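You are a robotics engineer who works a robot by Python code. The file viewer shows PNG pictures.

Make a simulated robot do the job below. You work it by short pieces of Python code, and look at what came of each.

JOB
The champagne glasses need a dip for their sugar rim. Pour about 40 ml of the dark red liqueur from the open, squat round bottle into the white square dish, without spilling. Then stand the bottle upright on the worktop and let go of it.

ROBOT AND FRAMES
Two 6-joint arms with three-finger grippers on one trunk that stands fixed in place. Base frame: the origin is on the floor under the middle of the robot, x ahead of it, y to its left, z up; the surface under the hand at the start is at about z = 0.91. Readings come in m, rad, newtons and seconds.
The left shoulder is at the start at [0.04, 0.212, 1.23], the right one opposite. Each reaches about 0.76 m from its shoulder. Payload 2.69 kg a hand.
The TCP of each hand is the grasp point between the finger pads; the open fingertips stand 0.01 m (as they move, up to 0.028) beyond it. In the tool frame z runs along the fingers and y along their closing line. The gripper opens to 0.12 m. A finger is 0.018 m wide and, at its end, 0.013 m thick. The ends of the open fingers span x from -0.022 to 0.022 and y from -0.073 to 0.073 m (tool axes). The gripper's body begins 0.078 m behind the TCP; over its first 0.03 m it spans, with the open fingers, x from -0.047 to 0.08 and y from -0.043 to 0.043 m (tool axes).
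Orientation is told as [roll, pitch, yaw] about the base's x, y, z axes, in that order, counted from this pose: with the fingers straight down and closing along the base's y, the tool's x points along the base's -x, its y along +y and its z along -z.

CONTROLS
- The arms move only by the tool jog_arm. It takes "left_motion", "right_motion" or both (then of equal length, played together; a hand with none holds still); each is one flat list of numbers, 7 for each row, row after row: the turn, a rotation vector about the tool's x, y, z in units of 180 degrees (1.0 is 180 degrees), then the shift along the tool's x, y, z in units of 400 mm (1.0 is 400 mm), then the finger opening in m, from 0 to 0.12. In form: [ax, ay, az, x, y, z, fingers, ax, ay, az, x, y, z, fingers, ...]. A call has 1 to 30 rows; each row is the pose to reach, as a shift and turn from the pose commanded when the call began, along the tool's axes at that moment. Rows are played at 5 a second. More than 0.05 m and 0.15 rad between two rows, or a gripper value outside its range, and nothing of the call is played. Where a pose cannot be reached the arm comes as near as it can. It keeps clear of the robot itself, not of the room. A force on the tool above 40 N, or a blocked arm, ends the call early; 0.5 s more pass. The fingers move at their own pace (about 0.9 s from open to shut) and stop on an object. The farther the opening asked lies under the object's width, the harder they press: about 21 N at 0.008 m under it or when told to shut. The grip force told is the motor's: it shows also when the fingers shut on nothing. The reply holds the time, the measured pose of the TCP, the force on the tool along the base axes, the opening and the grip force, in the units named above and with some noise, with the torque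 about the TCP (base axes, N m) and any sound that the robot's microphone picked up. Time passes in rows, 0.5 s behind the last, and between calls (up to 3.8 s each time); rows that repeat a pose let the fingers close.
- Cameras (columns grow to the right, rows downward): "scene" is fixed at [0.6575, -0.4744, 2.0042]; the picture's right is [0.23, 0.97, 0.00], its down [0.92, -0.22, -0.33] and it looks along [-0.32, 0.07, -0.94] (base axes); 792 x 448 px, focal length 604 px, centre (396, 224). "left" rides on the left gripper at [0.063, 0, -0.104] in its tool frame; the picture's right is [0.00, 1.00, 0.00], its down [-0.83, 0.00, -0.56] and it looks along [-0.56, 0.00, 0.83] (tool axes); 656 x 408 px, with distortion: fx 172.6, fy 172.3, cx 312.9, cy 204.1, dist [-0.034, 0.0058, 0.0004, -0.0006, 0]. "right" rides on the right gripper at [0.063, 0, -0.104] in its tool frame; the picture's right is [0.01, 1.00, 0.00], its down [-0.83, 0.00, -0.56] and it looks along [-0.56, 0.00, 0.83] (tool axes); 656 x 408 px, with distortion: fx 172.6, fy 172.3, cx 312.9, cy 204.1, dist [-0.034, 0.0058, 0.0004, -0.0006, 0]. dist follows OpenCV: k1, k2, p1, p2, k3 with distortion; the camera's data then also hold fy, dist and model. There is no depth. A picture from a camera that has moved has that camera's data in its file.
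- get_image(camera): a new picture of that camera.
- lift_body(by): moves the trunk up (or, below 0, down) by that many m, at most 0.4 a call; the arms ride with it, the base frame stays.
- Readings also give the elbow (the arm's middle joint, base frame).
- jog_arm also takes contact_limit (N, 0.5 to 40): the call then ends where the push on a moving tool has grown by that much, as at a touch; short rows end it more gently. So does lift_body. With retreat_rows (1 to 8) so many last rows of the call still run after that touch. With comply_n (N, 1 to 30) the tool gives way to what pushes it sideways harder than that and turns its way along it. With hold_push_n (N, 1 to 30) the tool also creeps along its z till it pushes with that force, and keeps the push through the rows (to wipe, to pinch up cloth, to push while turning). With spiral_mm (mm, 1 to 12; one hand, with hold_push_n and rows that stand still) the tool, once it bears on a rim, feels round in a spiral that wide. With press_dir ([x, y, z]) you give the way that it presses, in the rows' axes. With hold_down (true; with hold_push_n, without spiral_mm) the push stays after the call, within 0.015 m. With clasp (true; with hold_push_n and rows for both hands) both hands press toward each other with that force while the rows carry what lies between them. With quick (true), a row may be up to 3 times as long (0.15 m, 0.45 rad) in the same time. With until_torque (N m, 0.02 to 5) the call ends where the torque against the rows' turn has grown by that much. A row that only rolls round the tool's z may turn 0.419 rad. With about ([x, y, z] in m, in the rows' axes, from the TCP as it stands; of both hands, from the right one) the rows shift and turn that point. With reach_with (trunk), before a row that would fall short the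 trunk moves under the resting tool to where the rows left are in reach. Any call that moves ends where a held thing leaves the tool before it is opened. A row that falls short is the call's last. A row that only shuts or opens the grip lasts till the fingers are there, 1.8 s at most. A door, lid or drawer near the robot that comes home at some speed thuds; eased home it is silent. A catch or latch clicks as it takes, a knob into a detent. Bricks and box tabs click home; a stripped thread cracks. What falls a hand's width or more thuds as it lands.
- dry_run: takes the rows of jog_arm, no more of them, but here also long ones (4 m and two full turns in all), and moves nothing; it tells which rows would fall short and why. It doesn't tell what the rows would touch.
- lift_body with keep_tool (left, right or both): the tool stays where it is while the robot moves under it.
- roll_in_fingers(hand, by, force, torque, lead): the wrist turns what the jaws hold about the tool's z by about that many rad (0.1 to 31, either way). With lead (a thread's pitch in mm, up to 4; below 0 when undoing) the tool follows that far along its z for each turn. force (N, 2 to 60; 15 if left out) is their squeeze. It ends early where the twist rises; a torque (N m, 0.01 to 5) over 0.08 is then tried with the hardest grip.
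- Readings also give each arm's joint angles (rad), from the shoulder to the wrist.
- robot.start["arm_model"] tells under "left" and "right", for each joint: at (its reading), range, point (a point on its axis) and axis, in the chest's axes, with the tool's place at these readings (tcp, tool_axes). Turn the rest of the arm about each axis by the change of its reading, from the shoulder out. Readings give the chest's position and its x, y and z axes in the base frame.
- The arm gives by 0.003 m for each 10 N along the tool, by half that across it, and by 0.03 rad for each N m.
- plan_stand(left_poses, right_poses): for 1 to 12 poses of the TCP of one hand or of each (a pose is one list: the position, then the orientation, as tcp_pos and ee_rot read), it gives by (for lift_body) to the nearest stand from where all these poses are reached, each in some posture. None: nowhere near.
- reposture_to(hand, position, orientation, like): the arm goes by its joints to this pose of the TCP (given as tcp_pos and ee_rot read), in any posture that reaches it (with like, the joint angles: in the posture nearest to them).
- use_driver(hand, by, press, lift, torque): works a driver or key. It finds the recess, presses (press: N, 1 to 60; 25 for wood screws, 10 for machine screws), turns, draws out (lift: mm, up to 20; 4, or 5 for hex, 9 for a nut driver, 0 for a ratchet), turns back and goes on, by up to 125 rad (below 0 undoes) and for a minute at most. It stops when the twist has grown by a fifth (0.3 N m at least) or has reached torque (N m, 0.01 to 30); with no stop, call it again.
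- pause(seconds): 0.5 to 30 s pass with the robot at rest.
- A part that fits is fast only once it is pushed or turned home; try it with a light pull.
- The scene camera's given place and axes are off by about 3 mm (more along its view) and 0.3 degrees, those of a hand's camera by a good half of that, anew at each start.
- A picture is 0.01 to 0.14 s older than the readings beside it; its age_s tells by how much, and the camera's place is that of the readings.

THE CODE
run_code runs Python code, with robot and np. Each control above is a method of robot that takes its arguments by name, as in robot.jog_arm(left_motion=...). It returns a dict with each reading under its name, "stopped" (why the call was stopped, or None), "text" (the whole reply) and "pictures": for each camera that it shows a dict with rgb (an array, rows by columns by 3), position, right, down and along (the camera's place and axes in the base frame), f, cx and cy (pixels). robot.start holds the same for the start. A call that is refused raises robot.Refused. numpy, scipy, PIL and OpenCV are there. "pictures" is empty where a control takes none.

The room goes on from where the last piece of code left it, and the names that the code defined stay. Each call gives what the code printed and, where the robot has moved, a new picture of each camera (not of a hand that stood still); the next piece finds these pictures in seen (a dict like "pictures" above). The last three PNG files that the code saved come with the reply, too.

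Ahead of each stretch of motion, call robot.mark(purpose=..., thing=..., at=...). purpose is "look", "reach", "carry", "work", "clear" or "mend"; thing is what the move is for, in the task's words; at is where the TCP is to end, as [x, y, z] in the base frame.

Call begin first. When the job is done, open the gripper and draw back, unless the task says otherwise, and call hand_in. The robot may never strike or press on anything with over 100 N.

Request:
begin()

```text
The code runs in /workdir/runs/start0.
clock: 0.0
left_tcp_pos: [0.5521, 0.2132, 1.0041]
left_ee_rot: [0.001, 0.002, 0.001]
left_force: [0.2, -0.3, 0.1]
left_ft_torque: [0.02, -0.01, 0.02]
left_grip_width: 0.1203
left_finger_force: 0.0
left_joint angles: [1.199, 0.0, 0.0, 0.805, 0.0, -2.004, 0.0]
left_elbow: [0.3215, 0.2131, 1.149]
right_tcp_pos: [0.2833, -0.4124, 1.2811]
right_ee_rot: [0.001, 0.0, -0.001]
right_force: [-0.6, -1.1, -0.2]
right_ft_torque: [0.01, -0.04, -0.02]
right_grip_width: 0.12
right_finger_force: 0.0
right_joint angles: [0.091, 2.461, 0.0, 1.578, 2.463, -1.656, 0.005]
right_elbow: [0.0451, -0.3974, 1.4599]
trunk travel left (down, up): [-0.358, 0.14]
chest position: [0.0007, 0.0006, 1.2302]
chest axes: [[1.0, 0.0004, -0.0002], [-0.0004, 1.0, 0.0001], [0.0002, -0.0001, 1.0]]
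at 0 s; pictures: scene, right, left
```

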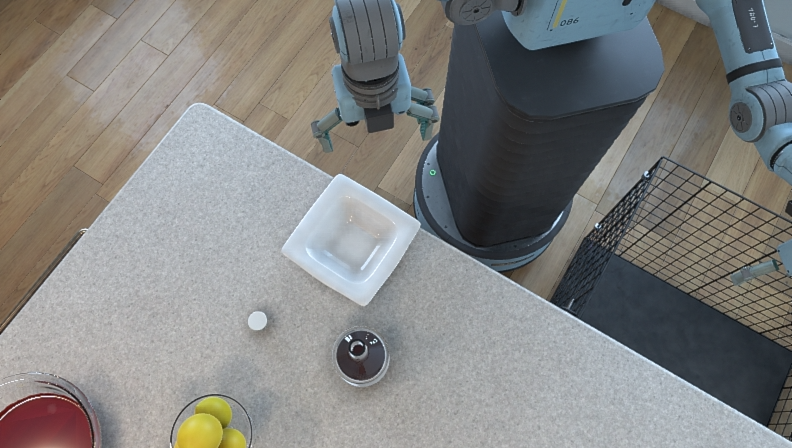

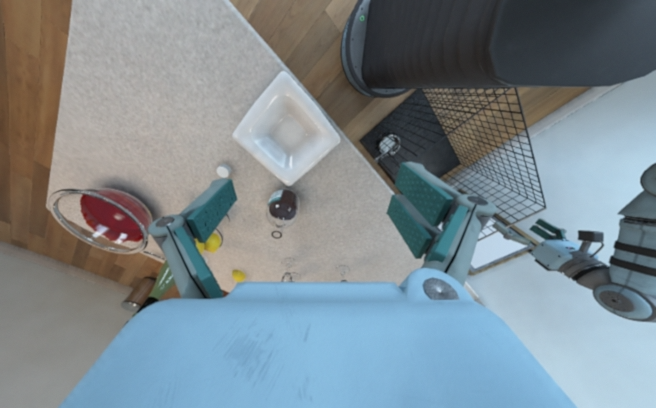

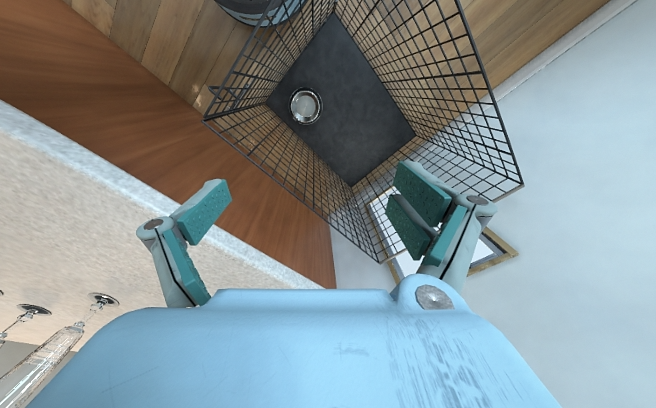

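```python
from PIL import Image
import cv2, json
s=robot.start
print(s.keys())
for k,v in s['pictures'].items():
    print(k,{a:(b if a!='rgb' else b.shape) for a,b in v.items()})
print(json.dumps(s['arm_model'],default=lambda o:np.asarray(o).tolist()))
def crop(p,box,sc,name):
    im=Image.fromarray(np.asarray(p['rgb']).astype(np.uint8)).crop(box)
    im=im.resize((im.width*sc,im.height*sc),Image.BICUBIC); im.save(name)
P0=s['pictures']
crop(P0['scene'],(320,310,400,400),10,'a.png')
crop(P0['right'],(220,160,340,300),7,'b.png')
crop(P0['scene'],(230,160,440,400),4,'c.png')
```

```text
dict_keys(['stopped', 'text', 'clock', 'left_tcp_pos', 'left_ee_rot', 'left_force', 'left_ft_torque', 'left_grip_width', 'left_finger_force', 'left_joint angles', 'left_elbow', 'right_tcp_pos', 'right_ee_rot', 'right_force', 'right_ft_torque', 'right_grip_width', 'right_finger_force', 'right_joint angles', 'right_elbow', 'trunk travel left (down, up)', 'chest position', 'chest axes', 'pictures', 'arm_model'])
scene {'position': array([ 0.6575, -0.4744,  2.0042]), 'right': array([0.2279, 0.9737, 0.    ]), 'down': array([ 0.9199, -0.2153, -0.3279]), 'along': array([-0.3192,  0.0747, -0.9447]), 'f': 604.5, 'cx': 396.0, 'cy': 224.0, 'age_s': 0.074, 'rgb': (448, 792, 3)}
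right {'position': array([ 0.2196, -0.413 ,  1.3851]), 'right': array([-7.7e-03,  1.0e+00,  8.0e-04]), 'down': array([0.8317, 0.0059, 0.5552]), 'along': array([ 0.5552,  0.0049, -0.8317]), 'f': 172.6, 'cx': 312.9, 'cy': 204.1, 'fy': 172.3, 'dist': array([-0.034 ,  0.0058,  0.0004, -0.0006,  0.    ]), 'model': 'radial', 'age_s': 0.073, 'rgb': (408, 656, 3)}
left {'position': array([0.4884, 0.2117, 1.1075]), 'right': array([ 4.8e-03,  1.0e+00, -1.0e-04]), 'down': array([ 0.8313, -0.0039,  0.5558]), 'along': array([ 0.5558, -0.0028, -0.8313]), 'f': 172.6, 'cx': 312.9, 'cy': 204.1, 'fy': 172.3, 'dist': array([-0.034 ,  0.0058,  0.0004, -0.0006,  0.    ]), 'model': 'radial', 'age_s': 0.084, 'rgb': (408, 656, 3)}
{"left": {"at": [1.19956, 0.0, 0.0, 0.80407, -0.00017, -2.00364, -0.00017], "range": [[-1.15192, 2.96706], [-0.40143, 2.56563], [0.0, 0.0], [0.03491, 2.51327], [-2.86234, 2.86234], [-2.00713, 2.00713], [-3.00197, 3.00197]], "point": [[0.0398, 0.1475, 0.0001], [0.0398, 0.2122, 0.0001], [0.1217, 0.2122, -0.0318], [0.323, 0.2122, -0.0804], [0.404, 0.2122, -0.0734], [0.5515, 0.2122, -0.0053], [0.5515, 0.2122, -0.0603]], "axis": [[0.0, -1.0, 0.0001], [0.3626, 0.0001, 0.932], [0.0, 0.0, 0.0], [-0.0001, -1.0, 0.0001], [-0.9077, 0.0, -0.4197], [0.0, -1.0, -0.0001], [-0.0002, -0.0001, 1.0]], "slides": [false, false, false, false, false, false, false], "tcp": [0.5515, 0.2122, -0.2257], "tool_axes": [[-1.0, 0.0002, -0.0002], [0.0002, 1.0, 0.0001], [0.0002, 0.0001, -1.0]]}, "right": {"at": [0.09093, 2.46144, 0.0, 1.57865, 2.46196, -1.65544, 0.00454], "range": [[-1.15192, 2.96706], [-0.40143, 2.56563], [0.0, 0.0], [0.03491, 2.51327], [-2.86234, 2.86234], [-2.00713, 2.00713], [-3.00197, 3.00197]], "point": [[0.0398, -0.1472, 0.0001], [0.0398, -0.2119, 0.0001], [0.0335, -0.2672, 0.0682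], [0.0466, -0.3963, 0.2296], [0.1211, -0.4133, 0.2576], [0.2829, -0.4125, 0.2714], [0.2829, -0.4125, 0.2164]], "axis": [[0.0, -1.0, 0.0001], [-0.9958, 0.0, -0.091], [0.0, 0.0, 0.0], [-0.0572, 0.7775, 0.6263], [0.9964, 0.0049, 0.085], [0.0049, -1.0, -0.0001], [0.0004, 0.0001, -1.0]], "slides": [false, false, false, false, false, false, false], "tcp": [0.283, -0.4125, 0.051], "tool_axes": [[-1.0, -0.0004, -0.0004], [-0.0004, 1.0, 0.0001], [0.0004, 0.0001, -1.0]]}}
at 0 s; pictures: a.png, b.png, c.png
```

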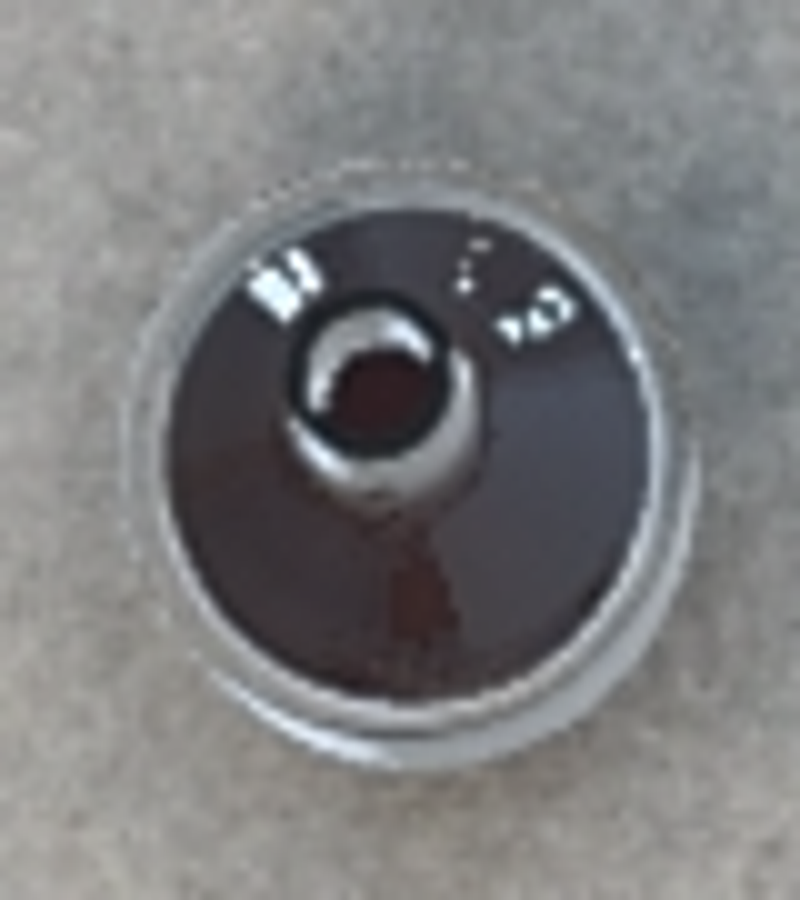

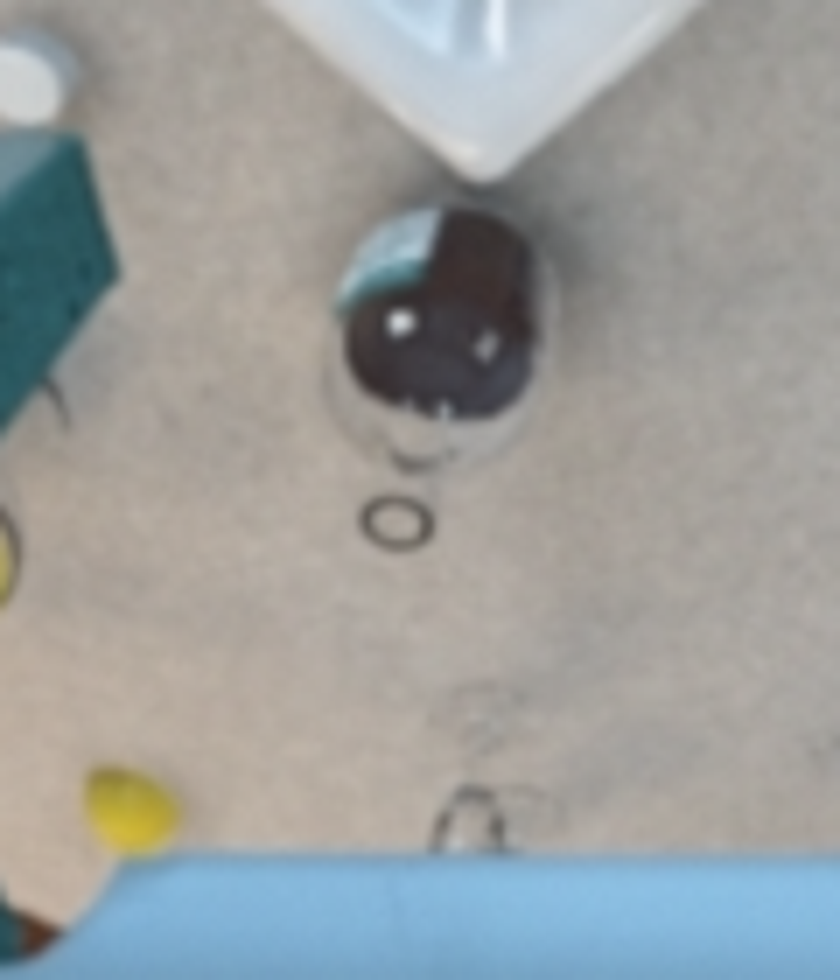

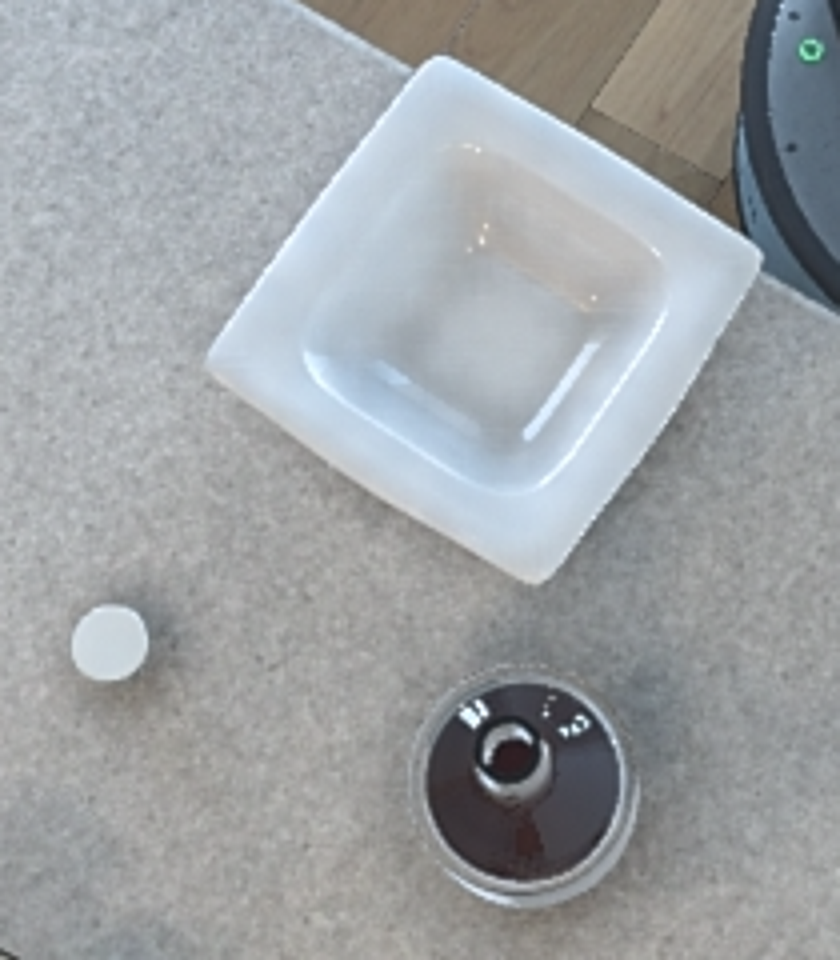

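```python
from scipy.spatial.transform import Rotation as Rot
def ray(p,u,v):
    if 'dist' in p:
        K=np.array([[p['f'],0,p['cx']],[0,p['fy'],p['cy']],[0,0,1]])
        x,y=cv2.undistortPointsIter(np.array([[[u,v]]],float),K,np.array(p['dist']),None,None,(3,100,1e-9))[0,0]
    else:
        x=(u-p['cx'])/p['f']; y=(v-p['cy'])/p['f']
    d=np.array(p['along'])+x*np.array(p['right'])+y*np.array(p['down'])
    return np.array(p['position']),d/np.linalg.norm(d)
def proj(p,X):
    X=np.atleast_2d(X)-np.array(p['position'])
    c=np.stack([X@p['right'],X@p['down'],X@p['along']],1)
    x=c[:,0]/c[:,2]; y=c[:,1]/c[:,2]
    if 'dist' in p:
        k1,k2,p1,p2,k3=p['dist']; r2=x*x+y*y; f=1+k1*r2+k2*r2**2+k3*r2**3
        x,y=x*f+2*p1*x*y+p2*(r2+2*x*x), y*f+p1*(r2+2*y*y)+2*p2*x*y
    return np.stack([p['cx']+p['f']*x,p['cy']+p.get('fy',p['f'])*y],1)
def onz(p,u,v,z):
    o,d=ray(p,u,v); return o+d*(z-o[2])/d[2]
def tri(*obs):
    A=np.zeros((3,3));b=np.zeros(3);rs=[ray(*o) for o in obs]
    for o,d in rs:
        M=np.eye(3)-np.outer(d,d);A+=M;b+=M@o
    X=np.linalg.solve(A,b)
    return X.round(4),[round(float(np.linalg.norm(np.cross(X-o,d))),4) for o,d in rs]
S=P0['scene'];R_=P0['right'];L_=P0['left']
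print('mouth',tri((S,320+37.0-.5,310+37.4-.5),(R_,220+397/7-.5,160+523/7-.5)))
print('liquid surf',tri((S,320+40.8-.5,310+45.5-.5),(R_,220+440/7-.5,160+348/7-.5)))
print('cap',tri((S,257,320.3),(R_,222.5,171.7)))
for a,b in [((365,306),(288.7,186)),((281.5,250),(233,135)),((340,173.5),(283,70)),((420.5,224),(341,140))]:
    print('corner',tri((S,*a),(R_,*b)))
for uv in [(197,103),(0,335),(420,226),(792,446),(257,320),(211,430),(40,420)]:
    print(uv,onz(S,*uv,0.91).round(3))
for uv in [(288,262),(344,270),(238,276),(210,242),(160,280),(140,295),(228,0),(390,187),(72,0),(47,200)]:
    print('R',uv,onz(R_,*uv,0.91).round(3))
crop(R_,(200,50,400,300),4,'a.png')
crop(L_,(0,230,200,408),5,'b.png')
crop(R_,(30,160,400,330),3,'c.png')
```

```text
mouth (array([ 0.5218, -0.5034,  1.0689]), [0.0013, 0.0013])
liquid surf (array([ 0.521 , -0.5034,  0.962 ]), [0.0012, 0.0012])
cap (array([ 0.4152, -0.6713,  0.9267]), [0.0017, 0.0017])
corner (array([ 0.441 , -0.4782,  0.9644]), [0.0009, 0.0009])
corner (array([ 0.3074, -0.602 ,  0.9606]), [0.0022, 0.0022])
corner (array([ 0.1851, -0.4714,  0.9651]), [0.0002, 0.0002])
corner (array([ 0.3171, -0.3476,  0.9674]), [0.0015, 0.0015])
(197, 103) [-0.062 -0.727  0.91 ]
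(0, 335) [ 0.331 -1.131  0.91 ]
(420, 226) [ 0.302 -0.344  0.91 ]
(792, 446) [0.83  0.176 0.91 ]
(257, 320) [ 0.41  -0.676  0.91 ]
(211, 430) [ 0.579 -0.782  0.91 ]
(40, 420) [ 0.496 -1.066  0.91 ]
R (288, 262) [ 0.837 -0.515  0.91 ]
R (344, 270) [ 0.891 -0.268  0.91 ]
R (238, 276) [ 0.942 -0.756  0.91 ]
R (210, 242) [ 0.719 -0.813  0.91 ]
R (160, 280) [ 0.987 -1.151  0.91 ]
R (140, 295) [ 1.132 -1.335  0.91 ]
R (228, 0) [ 0.072 -0.574  0.91 ]
R (390, 187) [ 0.471 -0.17   0.91 ]
R (72, 0) [ 0.074 -0.869  0.91 ]
R (47, 200) [ 0.526 -1.316  0.91 ]
at 0 s; pictures: a.png, b.png, c.png
```

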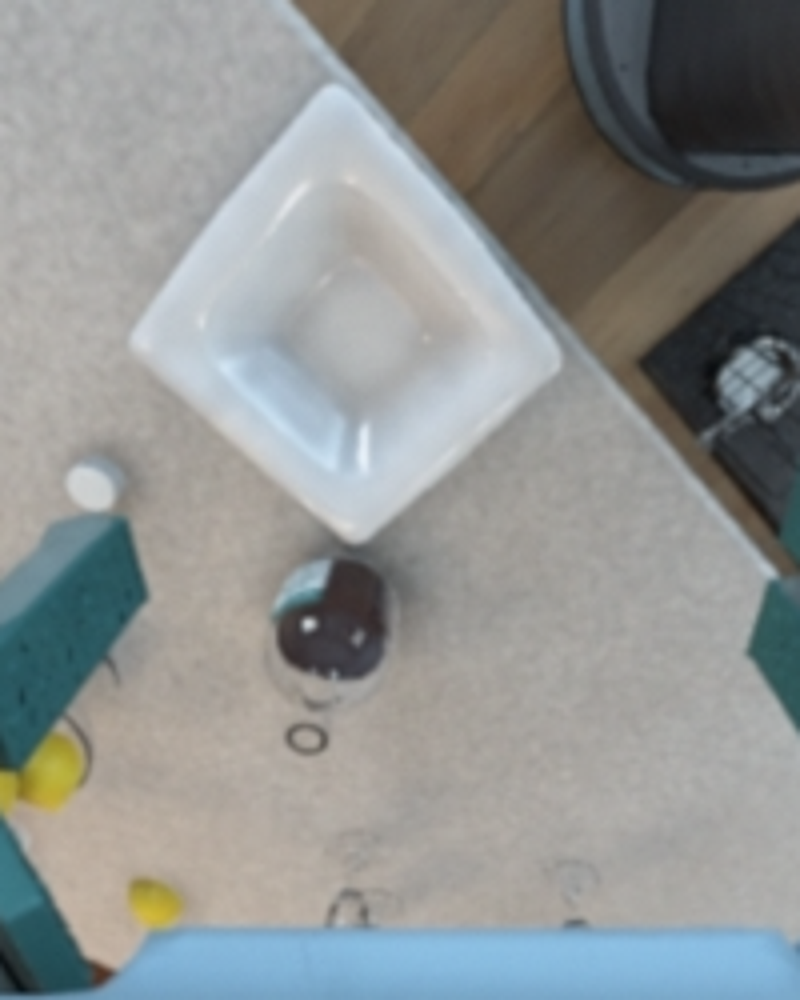

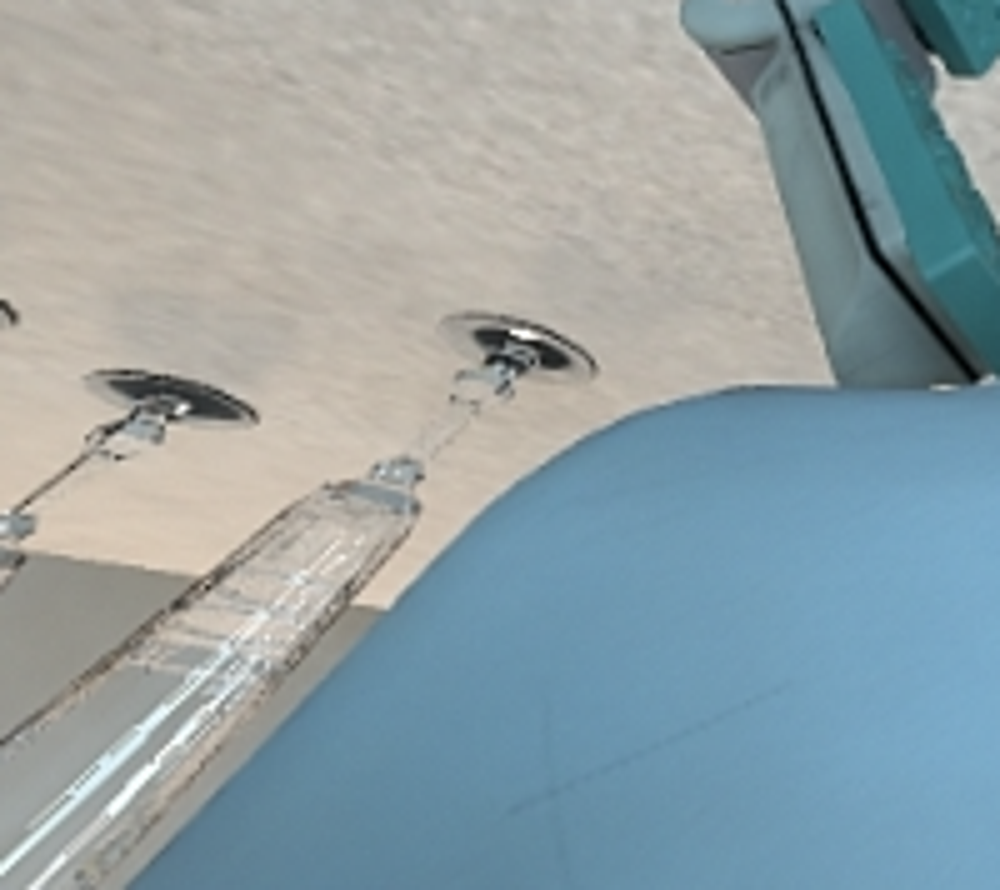

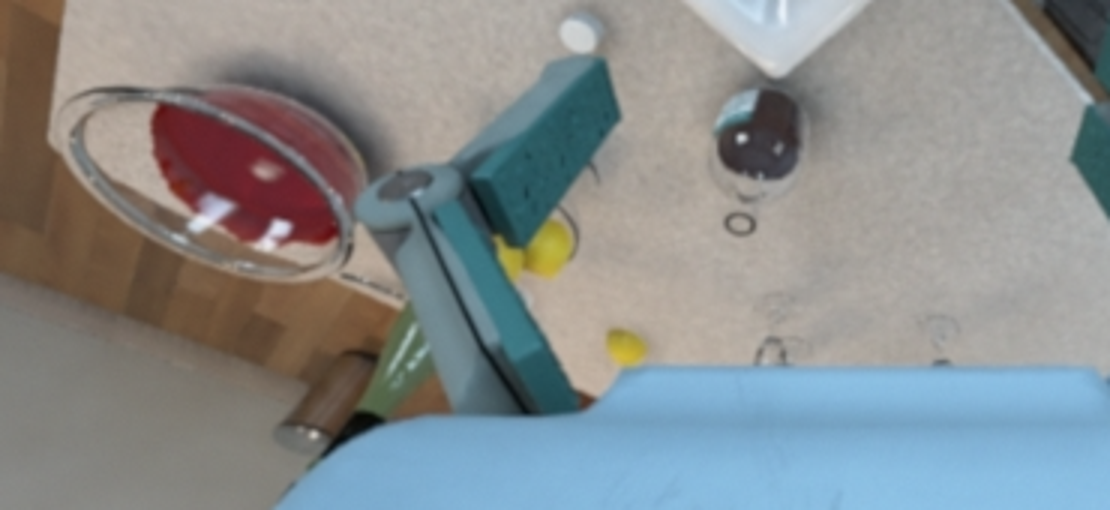

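```python
def avg(cam,n=8):
    ps=[robot.get_image(camera=cam) for _ in range(n)]
    p=dict(ps[-1]['pictures'][cam]); p['rgb']=np.mean([q['pictures'][cam]['rgb'] for q in ps],0)
    return p,ps
S1,ps=avg('scene'); print(ps[-1]['text'])
R1,ps=avg('right'); print(ps[-1].keys())
crop(S1,(295,0,455,170),6,'a.png')
crop(R1,(255,180,315,250),14,'b.png')
crop(P0['left'],(120,140,520,320),3,'c.png')
```

```text
taken
dict_keys(['stopped', 'text', 'taken', 'pictures'])
at 0 s; pictures: a.png, b.png, c.png
```

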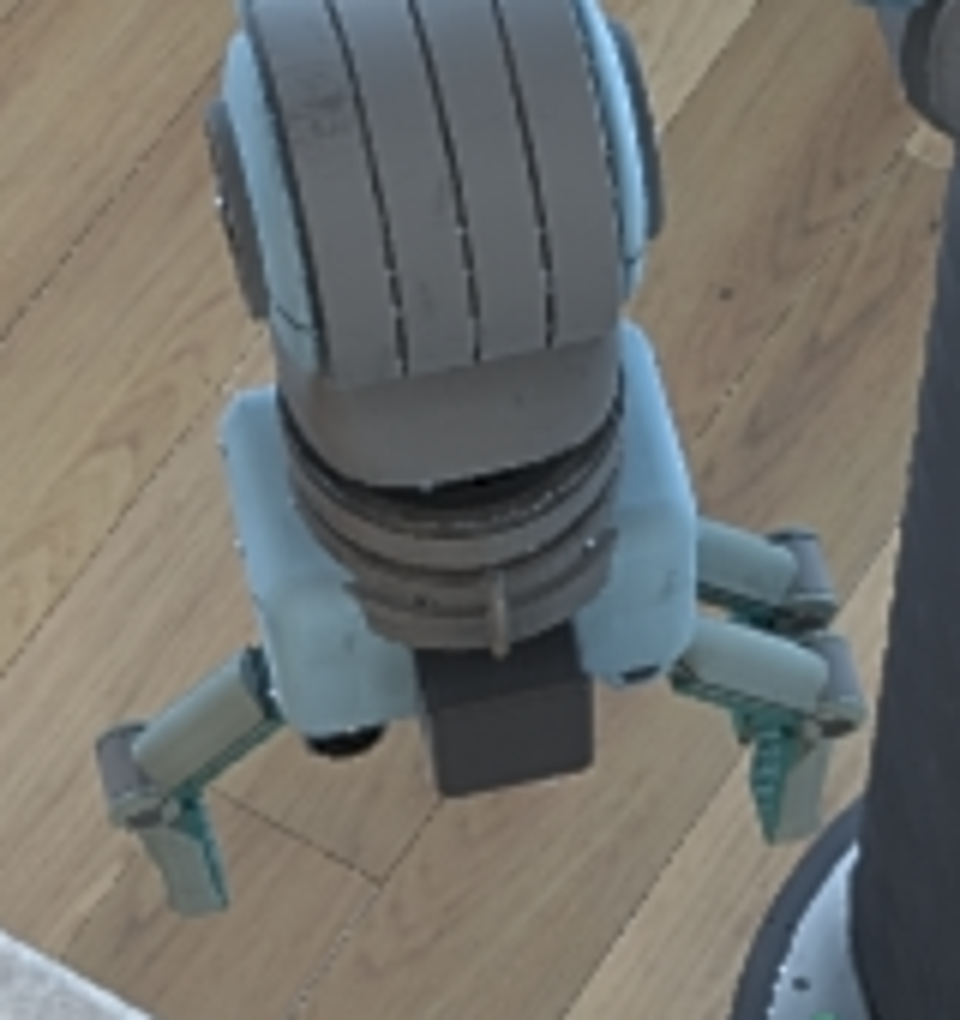

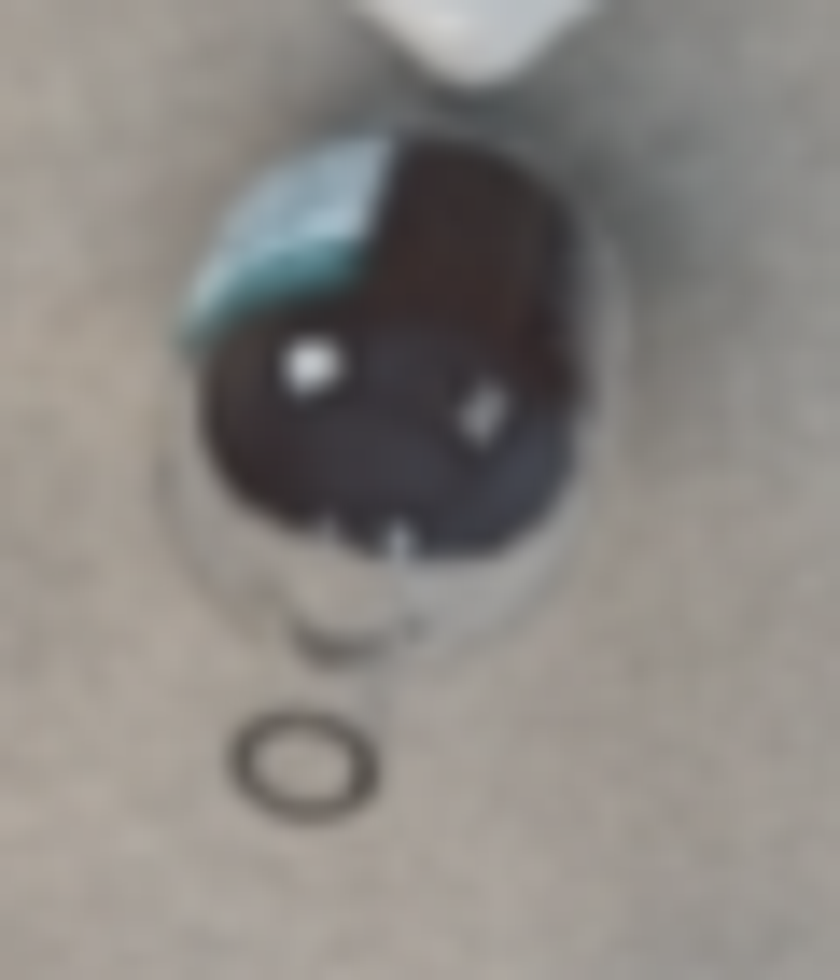

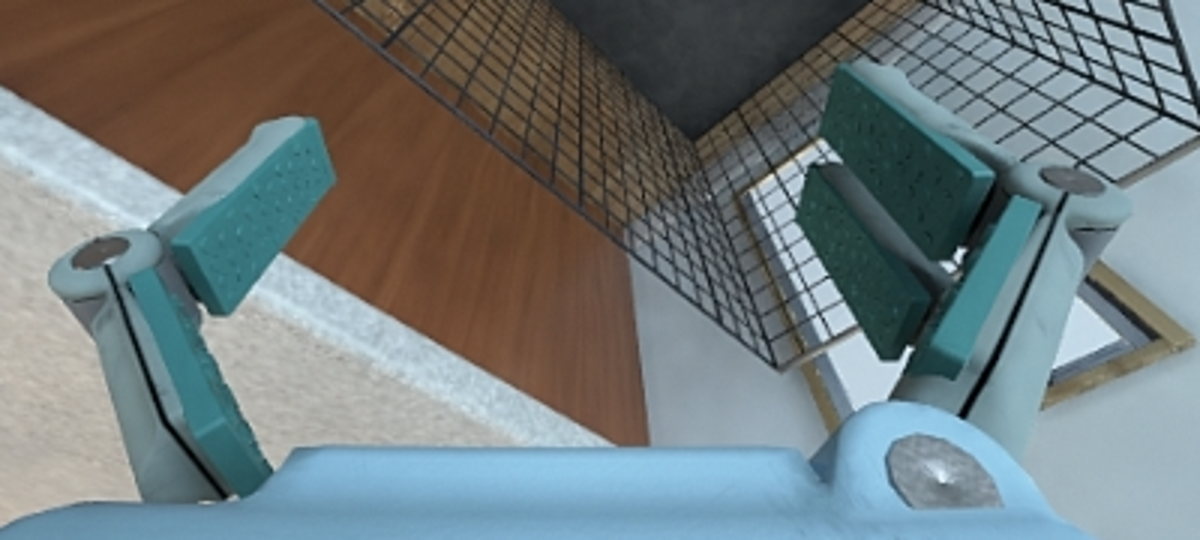

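```python
RB=np.diag([-1.,1,-1])
def Rof(rpy): return Rot.from_euler('xyz',rpy).as_matrix()@RB
def rpyof(R): return Rot.from_matrix(R@RB).as_euler('xyz')
tcp0=np.array(s['right_tcp_pos']);R0=Rof(s['right_ee_rot'])
def totool(X): return R0.T@(np.array(X)-tcp0)
for nm,a,b in [('knuckleL',(295+120/6,735/6),(165,221)),('knuckleR',(295+800/6,537/6),(477,200))]:
    X,e=tri((S,*a),(R_,*b)); print(nm,totool(X).round(4),e)
def onx(p,u,v,x):
    o,d=ray(p,u,v);o=totool(o);d=R0.T@d; return (o+d*(x-o[0])/d[0]).round(4)
for nm,uv,x in [('tipL',(231,180),.009),('pad base L',(187,219),.009),('knk',(165,221),.010),('knk out',(149,229),.009),('prox pad top',(181,228),.008),('prox pad base',(203,277),.008),('tipR',(400,163),.022),('padbase R',(447,197),.022),('knkR',(477,200),.023),('knkR out',(496,208),.022),('pinR',(440,288),.03)]:
    print(nm,onx(R_,*uv,x))
AM=s['arm_model']['right']
q0=np.array(AM['at']);PT=np.array(AM['point']);AX=np.array(AM['axis']);RG=np.array(AM['range'])
chest=np.array(s['chest position'])
def fk(q,dz=0,full=False):
    R=np.eye(3);t=np.zeros(3);pts=[]
    for i in range(7):
        pts.append(R@PT[i]+t)
        if i==2: continue
        Ri=Rot.from_rotvec(AX[i]/np.linalg.norm(AX[i])*(q[i]-q0[i])).as_matrix()
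        t=t+R@(PT[i]-Ri@PT[i]); R=R@Ri
    off=chest+[0,0,dz]
    p=R@np.array(AM['tcp'])+t+off; Rt=R@np.array(AM['tool_axes']).T
    return (p,Rt,np.array(pts)+off) if full else (p,Rt)
from scipy.optimize import least_squares
idx=[0,1,3,4,5,6]
def ik(p,R,qs,dz=0):
    def f(x):
        q=np.zeros(7);q[idx]=x;pp,RR=fk(q,dz)
        return np.r_[pp-p,0.3*Rot.from_matrix(RR@R.T).as_rotvec()]
    r=least_squares(f,np.clip(np.array(qs)[idx],RG[idx,0]+1e-4,RG[idx,1]-1e-4),bounds=(RG[idx,0],RG[idx,1]),max_nfev=40)
    q=np.zeros(7);q[idx]=r.x
    return q,np.linalg.norm(r.fun)
rng=np.random.default_rng(0)
def allik(p,R,dz=0,n=12):
    out=[]
    for k in range(n):
        q,e=ik(p,R,q0 if k==0 else rng.uniform(RG[:,0],RG[:,1]),dz)
        if e<1e-3 and not any(np.abs(q-o).max()<.05 for o in out): out.append(q)
    return out
def Rg(yaw,pitch,up=True):
    y=np.radians(yaw);a=np.radians(pitch)
    z=np.array([np.cos(y)*np.cos(a),np.sin(y)*np.cos(a),-np.sin(a)])
    x=np.array([np.cos(y)*np.sin(a),np.sin(y)*np.sin(a),np.cos(a)])*(1 if up else -1)
    return np.stack([x,np.cross(z,x),z],1)
B=np.array([0.521,-0.5035,0.91])
for yaw in (-30,-50,-70,-90):
    for pitch in (15,30):
        for q in allik(B+[0,0,.06],Rg(yaw,pitch)):
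            print(yaw,pitch,q.round(2),fk(q,0,True)[2][3].round(2))
```

```text
knuckleL [ 0.011  -0.0752 -0.0399] [0.0025, 0.0025]
knuckleR [ 0.0251  0.0737 -0.0413] [0.0011, 0.0011]
tipL [ 0.009  -0.0593  0.0086]
pad base L [ 0.009  -0.064  -0.0365]
knk [ 0.01   -0.0729 -0.0395]
knk out [ 0.009  -0.0777 -0.0443]
prox pad top [ 0.008  -0.0639 -0.0422]
prox pad base [ 0.008  -0.0394 -0.0681]
tipR [0.022  0.0606 0.0111]
padbase R [ 0.022   0.0643 -0.0345]
knkR [ 0.023   0.0756 -0.0386]
knkR out [ 0.022   0.0809 -0.0435]
pinR [ 0.03    0.0261 -0.0846]
-30 15 [ 0.13  0.66  0.    1.65 -0.24 -0.72 -2.21] [ 0.1  -0.39  1.  ]
-30 30 [-1.14  2.42  0.    1.67  0.02 -0.79 -0.33] [ 0.25 -0.41  1.3 ]
-30 30 [ 0.25  0.72  0.    1.67  0.14 -1.02 -2.47] [ 0.12 -0.4   1.02]
-50 15 [0.31 0.41 0.   1.56 2.51 1.02 1.03] [ 0.15 -0.33  0.98]
-50 30 [0.41 0.48 0.   1.59 2.85 1.27 0.82] [ 0.17 -0.35  1.  ]
-70 15 [0.54 0.24 0.   1.25 2.15 1.24 1.22] [ 0.21 -0.28  1.  ]
-70 15 [ 0.54  0.24  0.    1.25 -0.99 -1.24 -1.92] [ 0.21 -0.28  1.  ]
-70 30 [0.62 0.3  0.   1.32 2.48 1.42 1.03] [ 0.22 -0.3   1.02]
-90 15 [ 0.92  0.16  0.    0.54 -1.23 -1.42 -1.51] [ 0.29 -0.26  1.08]
-90 15 [0.92 0.16 0.   0.54 1.92 1.42 1.63] [ 0.29 -0.26  1.08]
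-90 30 [0.91 0.21 0.   0.78 2.24 1.51 1.38] [ 0.28 -0.27  1.08]
-90 30 [ 0.91  0.21  0.    0.78 -0.9  -1.51 -1.76] [ 0.28 -0.27  1.08]
at 0 s; pictures: none, as the robot has not moved
```

```python
D=np.array([0.3127,-0.4748,0.965])
def Rz(a): return Rot.from_euler('z',a,degrees=True).as_matrix()
def hdir(a): return np.array([np.cos(np.radians(a)),np.sin(np.radians(a)),0])
def pourpose(beta,delta,pitch,tilt,lip,hl=0.102,rl=0.011):
    Ru=Rg(beta-delta,pitch); d=hdir(beta)
    T=Rot.from_rotvec(np.cross([0,0,1],d)*np.radians(tilt)).as_matrix()
    return lip-T@(np.array([0,0,hl])+rl*d), T@Ru
for dz in (0,0.1):
  print('dz',dz,'grasp',[q.round(2).tolist() for q in allik(B+[0,0,.057],Rg(-55,28),dz)])
  for beta,delta in [(-135,-90),(-135,-70),(-150,-90),(-135,-50),(45,90),(45,70),(25,70),(45,110)]:
    p,R=pourpose(beta,delta,28,88,D*[1,1,0]+[0,0,1.03]-0.012*hdir(beta))
    print(' ',beta,delta,p.round(3))
    for q in allik(p,R,dz,10):
        pts=fk(q,dz,True)[2]; print('      ',q.round(2),'elbow',pts[3].round(2),'wrist',pts[5].round(2))
```

```text
dz 0 grasp [[0.44, 0.41, 0.0, 1.53, -0.44, -1.28, -2.25]]
  -135 -90 [ 0.394 -0.394  1.037]
       [-0.54  0.92  0.    2.33 -0.81 -0.88 -0.03] elbow [-0.03 -0.45  1.06] wrist [ 0.18 -0.33  1.04]
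  -135 -70 [ 0.394 -0.394  1.037]
  -150 -90 [ 0.412 -0.418  1.037]
       [-0.27  0.59  0.    2.27 -0.73 -0.99 -0.42] elbow [ 0.   -0.37  0.99] wrist [ 0.22 -0.3   1.04]
       [-0.27  0.59  0.    2.27  2.41  0.99  2.72] elbow [ 0.   -0.37  0.99] wrist [ 0.22 -0.3   1.04]
  -135 -50 [ 0.394 -0.394  1.037]
  45 90 [ 0.232 -0.556  1.037]
       [-0.7   1.13  0.    2.34 -0.66 -1.96 -2.84] elbow [-0.02 -0.48  1.12] wrist [ 0.17 -0.34  1.04]
       [-0.7   1.13  0.    2.34  2.48  1.96  0.3 ] elbow [-0.02 -0.48  1.12] wrist [ 0.17 -0.34  1.04]
  45 70 [ 0.232 -0.556  1.037]
  25 70 [ 0.209 -0.523  1.037]
       [-0.96  2.23  0.    2.43 -2.21  1.88  1.48] elbow [ 0.2  -0.44  1.31] wrist [ 0.22 -0.31  1.11]
  45 110 [ 0.232 -0.556  1.037]
       [-0.55  0.76  0.    2.07  1.94  1.7   0.34] elbow [-0.05 -0.41  1.04] wrist [ 0.18 -0.35  0.97]
       [-0.55  0.76  0.    2.07 -1.2  -1.7  -2.81] elbow [-0.05 -0.41  1.04] wrist [ 0.18 -0.35  0.97]
dz 0.1 grasp [[0.39, 0.34, 0.0, 1.21, -0.62, -0.97, -2.02], [0.39, 0.34, 0.0, 1.21, 2.53, 0.97, 1.13]]
  -135 -90 [ 0.394 -0.394  1.037]
       [-0.47  0.55  0.    1.97 -1.27 -0.51  0.2 ] elbow [-0.05 -0.36  1.1 ] wrist [ 0.18 -0.33  1.04]
       [-0.47  0.55  0.    1.97  1.87  0.51 -2.94] elbow [-0.05 -0.36  1.1 ] wrist [ 0.18 -0.33  1.04]
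  -135 -70 [ 0.394 -0.394  1.037]
       [-0.48  0.78  0.    2.19 -0.43 -0.75 -0.2 ] elbow [-0.03 -0.42  1.13] wrist [ 0.19 -0.34  1.11]
       [-0.49  0.78  0.    2.19  2.71  0.75  2.94] elbow [-0.03 -0.42  1.13] wrist [ 0.19 -0.34  1.11]
  -150 -90 [ 0.412 -0.418  1.037]
       [-0.3   0.38  0.    1.91 -1.16 -0.69 -0.08] elbow [-0.01 -0.32  1.06] wrist [ 0.22 -0.3   1.04]
  -135 -50 [ 0.394 -0.394  1.037]
       [-0.44  1.11  0.    2.25  0.12 -0.92 -0.1 ] elbow [ 0.01 -0.47  1.2 ] wrist [ 0.22 -0.36  1.17]
       [-1.05  2.03  0.    2.25 -0.34 -1.05  1.18] elbow [ 0.17 -0.47  1.37] wrist [ 0.22 -0.36  1.17]
  45 90 [ 0.232 -0.556  1.037]
       [-0.55  0.63  0.    1.97  2.12  1.51  0.24] elbow [-0.06 -0.38  1.11] wrist [ 0.17 -0.34  1.04]
  45 70 [ 0.232 -0.556  1.037]
       [-0.62  0.95  0.    2.19  2.67  1.71  0.12] elbow [-0.04 -0.45  1.17] wrist [ 0.17 -0.35  1.11]
  25 70 [ 0.209 -0.523  1.037]
       [-0.32  0.59  0.    2.15 -0.73 -1.98  2.95] elbow [-0.01 -0.37  1.09] wrist [ 0.22 -0.31  1.11]
       [-0.32  0.59  0.    2.15  2.42  1.98 -0.19] elbow [-0.01 -0.37  1.09] wrist [ 0.22 -0.31  1.11]
  45 110 [ 0.232 -0.556  1.037]
       [-0.41  0.48  0.    1.64  1.68  1.47  0.61] elbow [-0.04 -0.35  1.08] wrist [ 0.18 -0.35  0.97]
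       [-0.41  0.48  0.    1.64 -1.46 -1.47 -2.53] elbow [-0.04 -0.35  1.08] wrist [ 0.18 -0.35  0.97]
at 0 s; pictures: none, as the robot has not moved
```

```python
RG_=Rg(-55,28); G=B+[0,0,.057]
PRE=G-0.14*RG_[:,2]+[0,0,0.03]
qp,e=ik(PRE,RG_,[0.44,0.41,0,1.53,-0.44,-1.28,-2.25]);print(PRE,qp.round(2),e)
for t in np.linspace(0,1,11):
    p,R,pts=fk(q0+(qp-q0)*t,0,True); print(round(t,1),p.round(3),'z',R[:,2].round(2),'x',R[:,0].round(2),'elbow',pts[3].round(2),'wrist',pts[5].round(2))
print(robot.plan_stand(right_poses=[list(map(float,np.r_[PRE,rpyof(RG_)])),list(map(float,np.r_[G,rpyof(RG_)]))])['text'])
print(rpyof(RG_))
```

```text
[ 0.45009869 -0.40224243  1.06272602] [ 0.44  0.17  0.    2.15 -0.66 -1.76 -2.62] 1.0236404589314534e-10
0.0 [ 0.284 -0.412  1.281] z [ 0.  0. -1.] x [-1. -0. -0.] elbow [ 0.05 -0.4   1.46] wrist [ 0.28 -0.41  1.5 ]
0.1 [ 0.282 -0.472  1.23 ] z [-0.01 -0.09 -1.  ] x [-0.95 -0.29  0.03] elbow [ 0.05 -0.44  1.41] wrist [ 0.28 -0.45  1.45]
0.2 [ 0.29  -0.515  1.177] z [ 0.02 -0.18 -0.98] x [-0.82 -0.57  0.09] elbow [ 0.05 -0.48  1.36] wrist [ 0.29 -0.48  1.39]
0.3 [ 0.31  -0.542  1.125] z [ 0.08 -0.26 -0.96] x [-0.61 -0.77  0.16] elbow [ 0.06 -0.5   1.29] wrist [ 0.29 -0.48  1.34]
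0.4 [ 0.339 -0.552  1.081] z [ 0.17 -0.34 -0.92] x [-0.37 -0.89  0.26] elbow [ 0.07 -0.5   1.23] wrist [ 0.3  -0.48  1.28]
0.5 [ 0.374 -0.545  1.047] z [ 0.28 -0.41 -0.87] x [-0.14 -0.91  0.39] elbow [ 0.09 -0.49  1.17] wrist [ 0.31 -0.45  1.24]
0.6 [ 0.409 -0.526  1.027] z [ 0.39 -0.48 -0.79] x [ 0.03 -0.85  0.53] elbow [ 0.11 -0.47  1.11] wrist [ 0.32 -0.42  1.2 ]
0.7 [ 0.439 -0.499  1.022] z [ 0.48 -0.53 -0.7 ] x [ 0.14 -0.73  0.66] elbow [ 0.13 -0.43  1.06] wrist [ 0.33 -0.38  1.18]
0.8 [ 0.457 -0.466  1.029] z [ 0.54 -0.59 -0.6 ] x [ 0.2  -0.6   0.77] elbow [ 0.15 -0.38  1.02] wrist [ 0.34 -0.34  1.16]
0.9 [ 0.462 -0.434  1.045] z [ 0.55 -0.66 -0.52] x [ 0.23 -0.48  0.85] elbow [ 0.17 -0.33  0.99] wrist [ 0.34 -0.29  1.16]
1.0 [ 0.45  -0.402  1.063] z [ 0.51 -0.72 -0.47] x [ 0.27 -0.38  0.88] elbow [ 0.19 -0.26  0.98] wrist [ 0.34 -0.24  1.17]
by: 0.0
[0.         1.08210414 2.18166156]
at 0 s; pictures: scene
```

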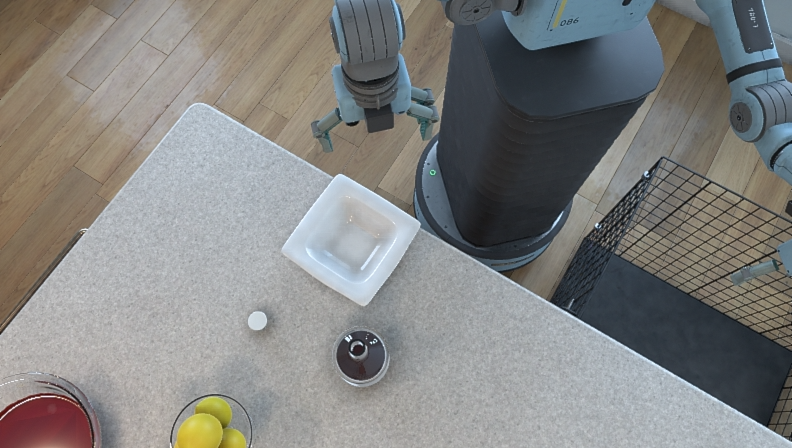

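```python
def handpts(w=0.12):
    P=[];h=w/2
    for sg,xs in ((-1,(-.009,.009)),(1,(-.022,0,.022))):
        for x in xs:
            for t in np.linspace(0,1,6):
                P+= [[x,sg*h,-.036+t*.05],[x,sg*(h+.021-.008*t),-.042+t*.056],[x,sg*((h+.021)*(1-t)+.04*t),-.044-t*.044],[x,sg*((h+.004)*(1-t)+.03*t),-.042-t*.036]]
    for z in np.linspace(-.078,-.15,5):
        for x in np.linspace(-.047,.045,5):
            for y in np.linspace(-.043,.043,5): P.append([x,y,z])
    for z in (-.085,-.11):
        for y in (-.02,0,.02): P.append([.08,y,z])
    return np.array(P)
def clr_bottle(W,Bc=B):
    r=np.hypot(*(W[:,:2]-Bc[:2]).T);z=W[:,2]-Bc[2]
    d=lambda R,H: np.where((r<R)&(z<H),np.maximum(r-R,z-H),np.hypot(np.maximum(r-R,0),np.maximum(z-H,0)))
    return np.minimum(d(.048,.105),d(.015,.16)).min()
def clr_dish(W):
    Q=(W-D)@Rz(43.6); d=np.stack([abs(Q[:,0])-.093,abs(Q[:,1])-.093,Q[:,2]],1)
    return (np.linalg.norm(np.maximum(d,0),axis=1)+np.minimum(d.max(1),0)).min()
HP=handpts()
for PRE,pt in [([.45,-.40,1.16],25),([.44,-.39,1.15],25),([.44,-.39,1.16],20),([.43,-.38,1.13],25),([.43,-.37,1.11],25)]:
    PRE=np.array(PRE);qp,e=ik(PRE,Rg(-55,pt),[0.44,0.41,0,1.53,-0.44,-1.28,-2.25])
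    cs=[];ps=[]
    for t in np.linspace(0,1,31):
        p,R=fk(q0+(qp-q0)*t);W=HP@R.T+p;cs.append([clr_bottle(W),clr_dish(W),W[:,2].min(),p[2]])
    print(PRE,pt,qp.round(2),round(e,4),np.min(cs,0).round(3))
```

```text
[ 0.45 -0.4   1.16] 25 [ 0.71  0.14  0.    2.19 -0.75 -1.92 -2.88] 0.0 [0.027 0.075 1.04  1.087]
[ 0.44 -0.39  1.15] 25 [ 0.67  0.09  0.    2.24 -0.8  -1.91 -2.9 ] 0.0 [0.02  0.066 1.031 1.078]
[ 0.44 -0.39  1.16] 20 [ 0.63  0.06  0.    2.26 -0.86 -1.8  -2.91] 0.0 [0.02  0.061 1.026 1.075]
[ 0.43 -0.38  1.13] 25 [ 0.58  0.03  0.    2.29 -0.85 -1.86 -2.9 ] 0.0 [0.013 0.048 1.013 1.06 ]
[ 0.43 -0.37  1.11] 25 [ 0.51 -0.03  0.    2.28 -0.89 -1.78 -2.86] 0.0 [0.013 0.027 0.992 1.04 ]
at 0 s; pictures: none, as the robot has not moved
```

```python
res=[]
PRE2=G-0.11*RG_[:,2]+[0,0,0.02]
for k in range(2500):
    qp=np.array([rng.uniform(.2,1.2),rng.uniform(0,1.1),0,rng.uniform(1.5,2.35),rng.uniform(-1,1.5),rng.uniform(-1.93,-1.3),rng.uniform(-2.9,-1)])
    p,R=fk(qp)
    if np.linalg.norm(p-[.42,-.41,1.14])>.1: continue
    cs=[];ps=[];Rs=[]
    for t in np.linspace(0,1,13):
        p,R=fk(q0+(qp-q0)*t);W=HP@R.T+p;cs.append([clr_bottle(W),clr_dish(W)]);ps.append(p);Rs.append(R)
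    L=np.linalg.norm(np.diff(ps,axis=0),axis=1).sum()+np.linalg.norm(p-PRE2)
    A=sum(Rot.from_matrix(a.T@b).magnitude() for a,b in zip(Rs,Rs[1:]+[RG_]))
    res.append((L+.1*A+10*max(0,.06-np.min(cs)),L,A,np.min(cs,0).round(3),qp.round(2),p.round(3),R[:,2].round(2),R[:,0].round(2)))
res.sort(key=lambda r:r[0])
for r in res[:6]: print(np.round(r[:3],2),*r[3:])
from scipy.optimize import minimize
def cost(x,v=False):
    qp=np.zeros(7);qp[idx]=x;cs=[];ps=[];Rs=[]
    for t in np.linspace(0,1,11):
        p,R=fk(q0+(qp-q0)*t);W=HP@R.T+p;cs.append([clr_bottle(W),clr_dish(W)]);ps.append(p);Rs.append(R)
    L=np.linalg.norm(np.diff(ps,axis=0),axis=1).sum()+np.linalg.norm(p-PRE2)
    A=sum(Rot.from_matrix(a.T@b).magnitude() for a,b in zip(Rs,Rs[1:]+[RG_]))
    if v: print(round(L,3),round(A,2),np.min(cs,0).round(3),qp.round(2),p.round(3),R[:,2].round(2),R[:,0].round(2));print(np.round(ps,3))
    return L+.1*A+10*max(0,.07-np.min(cs))
o=minimize(cost,res[0][4][idx],method='Nelder-Mead',bounds=[(0,1.4),(0,1.1),(1.2,2.3),(-1.2,2),(-1.92,-1.2),(-2.88,0)],options=dict(maxfev=700));cost(o.x,True)
```

```text
[0.7 0.4 3. ] [0.102 0.089] [ 0.59  1.08  0.    2.11  1.07 -1.92 -1.69] [ 0.406 -0.407  1.101] [ 0.5  -0.11 -0.86] [ 0.43 -0.83  0.36]
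[0.7  0.38 3.16] [0.075 0.096] [ 0.75  1.1   0.    1.55  1.34 -1.91 -1.74] [ 0.42  -0.448  1.107] [ 0.38  0.24 -0.89] [ 0.31 -0.94 -0.12]
[0.74 0.44 2.92] [0.088 0.078] [ 0.45  1.07  0.    2.33  0.75 -1.72 -1.14] [ 0.433 -0.391  1.122] [ 0.74 -0.22 -0.63] [-0.03 -0.95  0.29]
[0.75 0.44 3.11] [0.117 0.157] [ 0.92  1.07  0.    1.66  1.25 -1.88 -1.61] [ 0.447 -0.444  1.183] [ 0.59  0.14 -0.79] [ 0.22 -0.98 -0.01]
[0.75 0.47 2.76] [0.069 0.097] [ 0.74  0.84  0.    1.97  0.64 -1.92 -1.3 ] [ 0.474 -0.432  1.133] [ 0.64 -0.24 -0.73] [-0.19 -0.97  0.15]
[0.75 0.38 3.13] [0.056 0.054] [ 0.63  1.06  0.    1.54  1.41 -1.87 -1.45] [ 0.413 -0.423  1.06 ] [ 0.29  0.34 -0.9 ] [ 0.06 -0.94 -0.34]
0.388 2.71 [0.07  0.086] [ 0.61  1.1   0.    1.99  1.13 -1.92 -0.82] [ 0.406 -0.422  1.097] [ 0.44 -0.06 -0.9 ] [-0.36 -0.93 -0.11]
[[ 0.284 -0.412  1.281]
 [ 0.275 -0.437  1.258]
 [ 0.271 -0.456  1.232]
 [ 0.273 -0.471  1.206]
 [ 0.28  -0.479  1.18 ]
 [ 0.292 -0.482  1.155]
 [ 0.309 -0.48   1.134]
 [ 0.33  -0.473  1.117]
 [ 0.354 -0.46   1.104]
 [ 0.38  -0.443  1.098]
 [ 0.406 -0.422  1.097]]
at 0 s; pictures: none, as the robot has not moved
```

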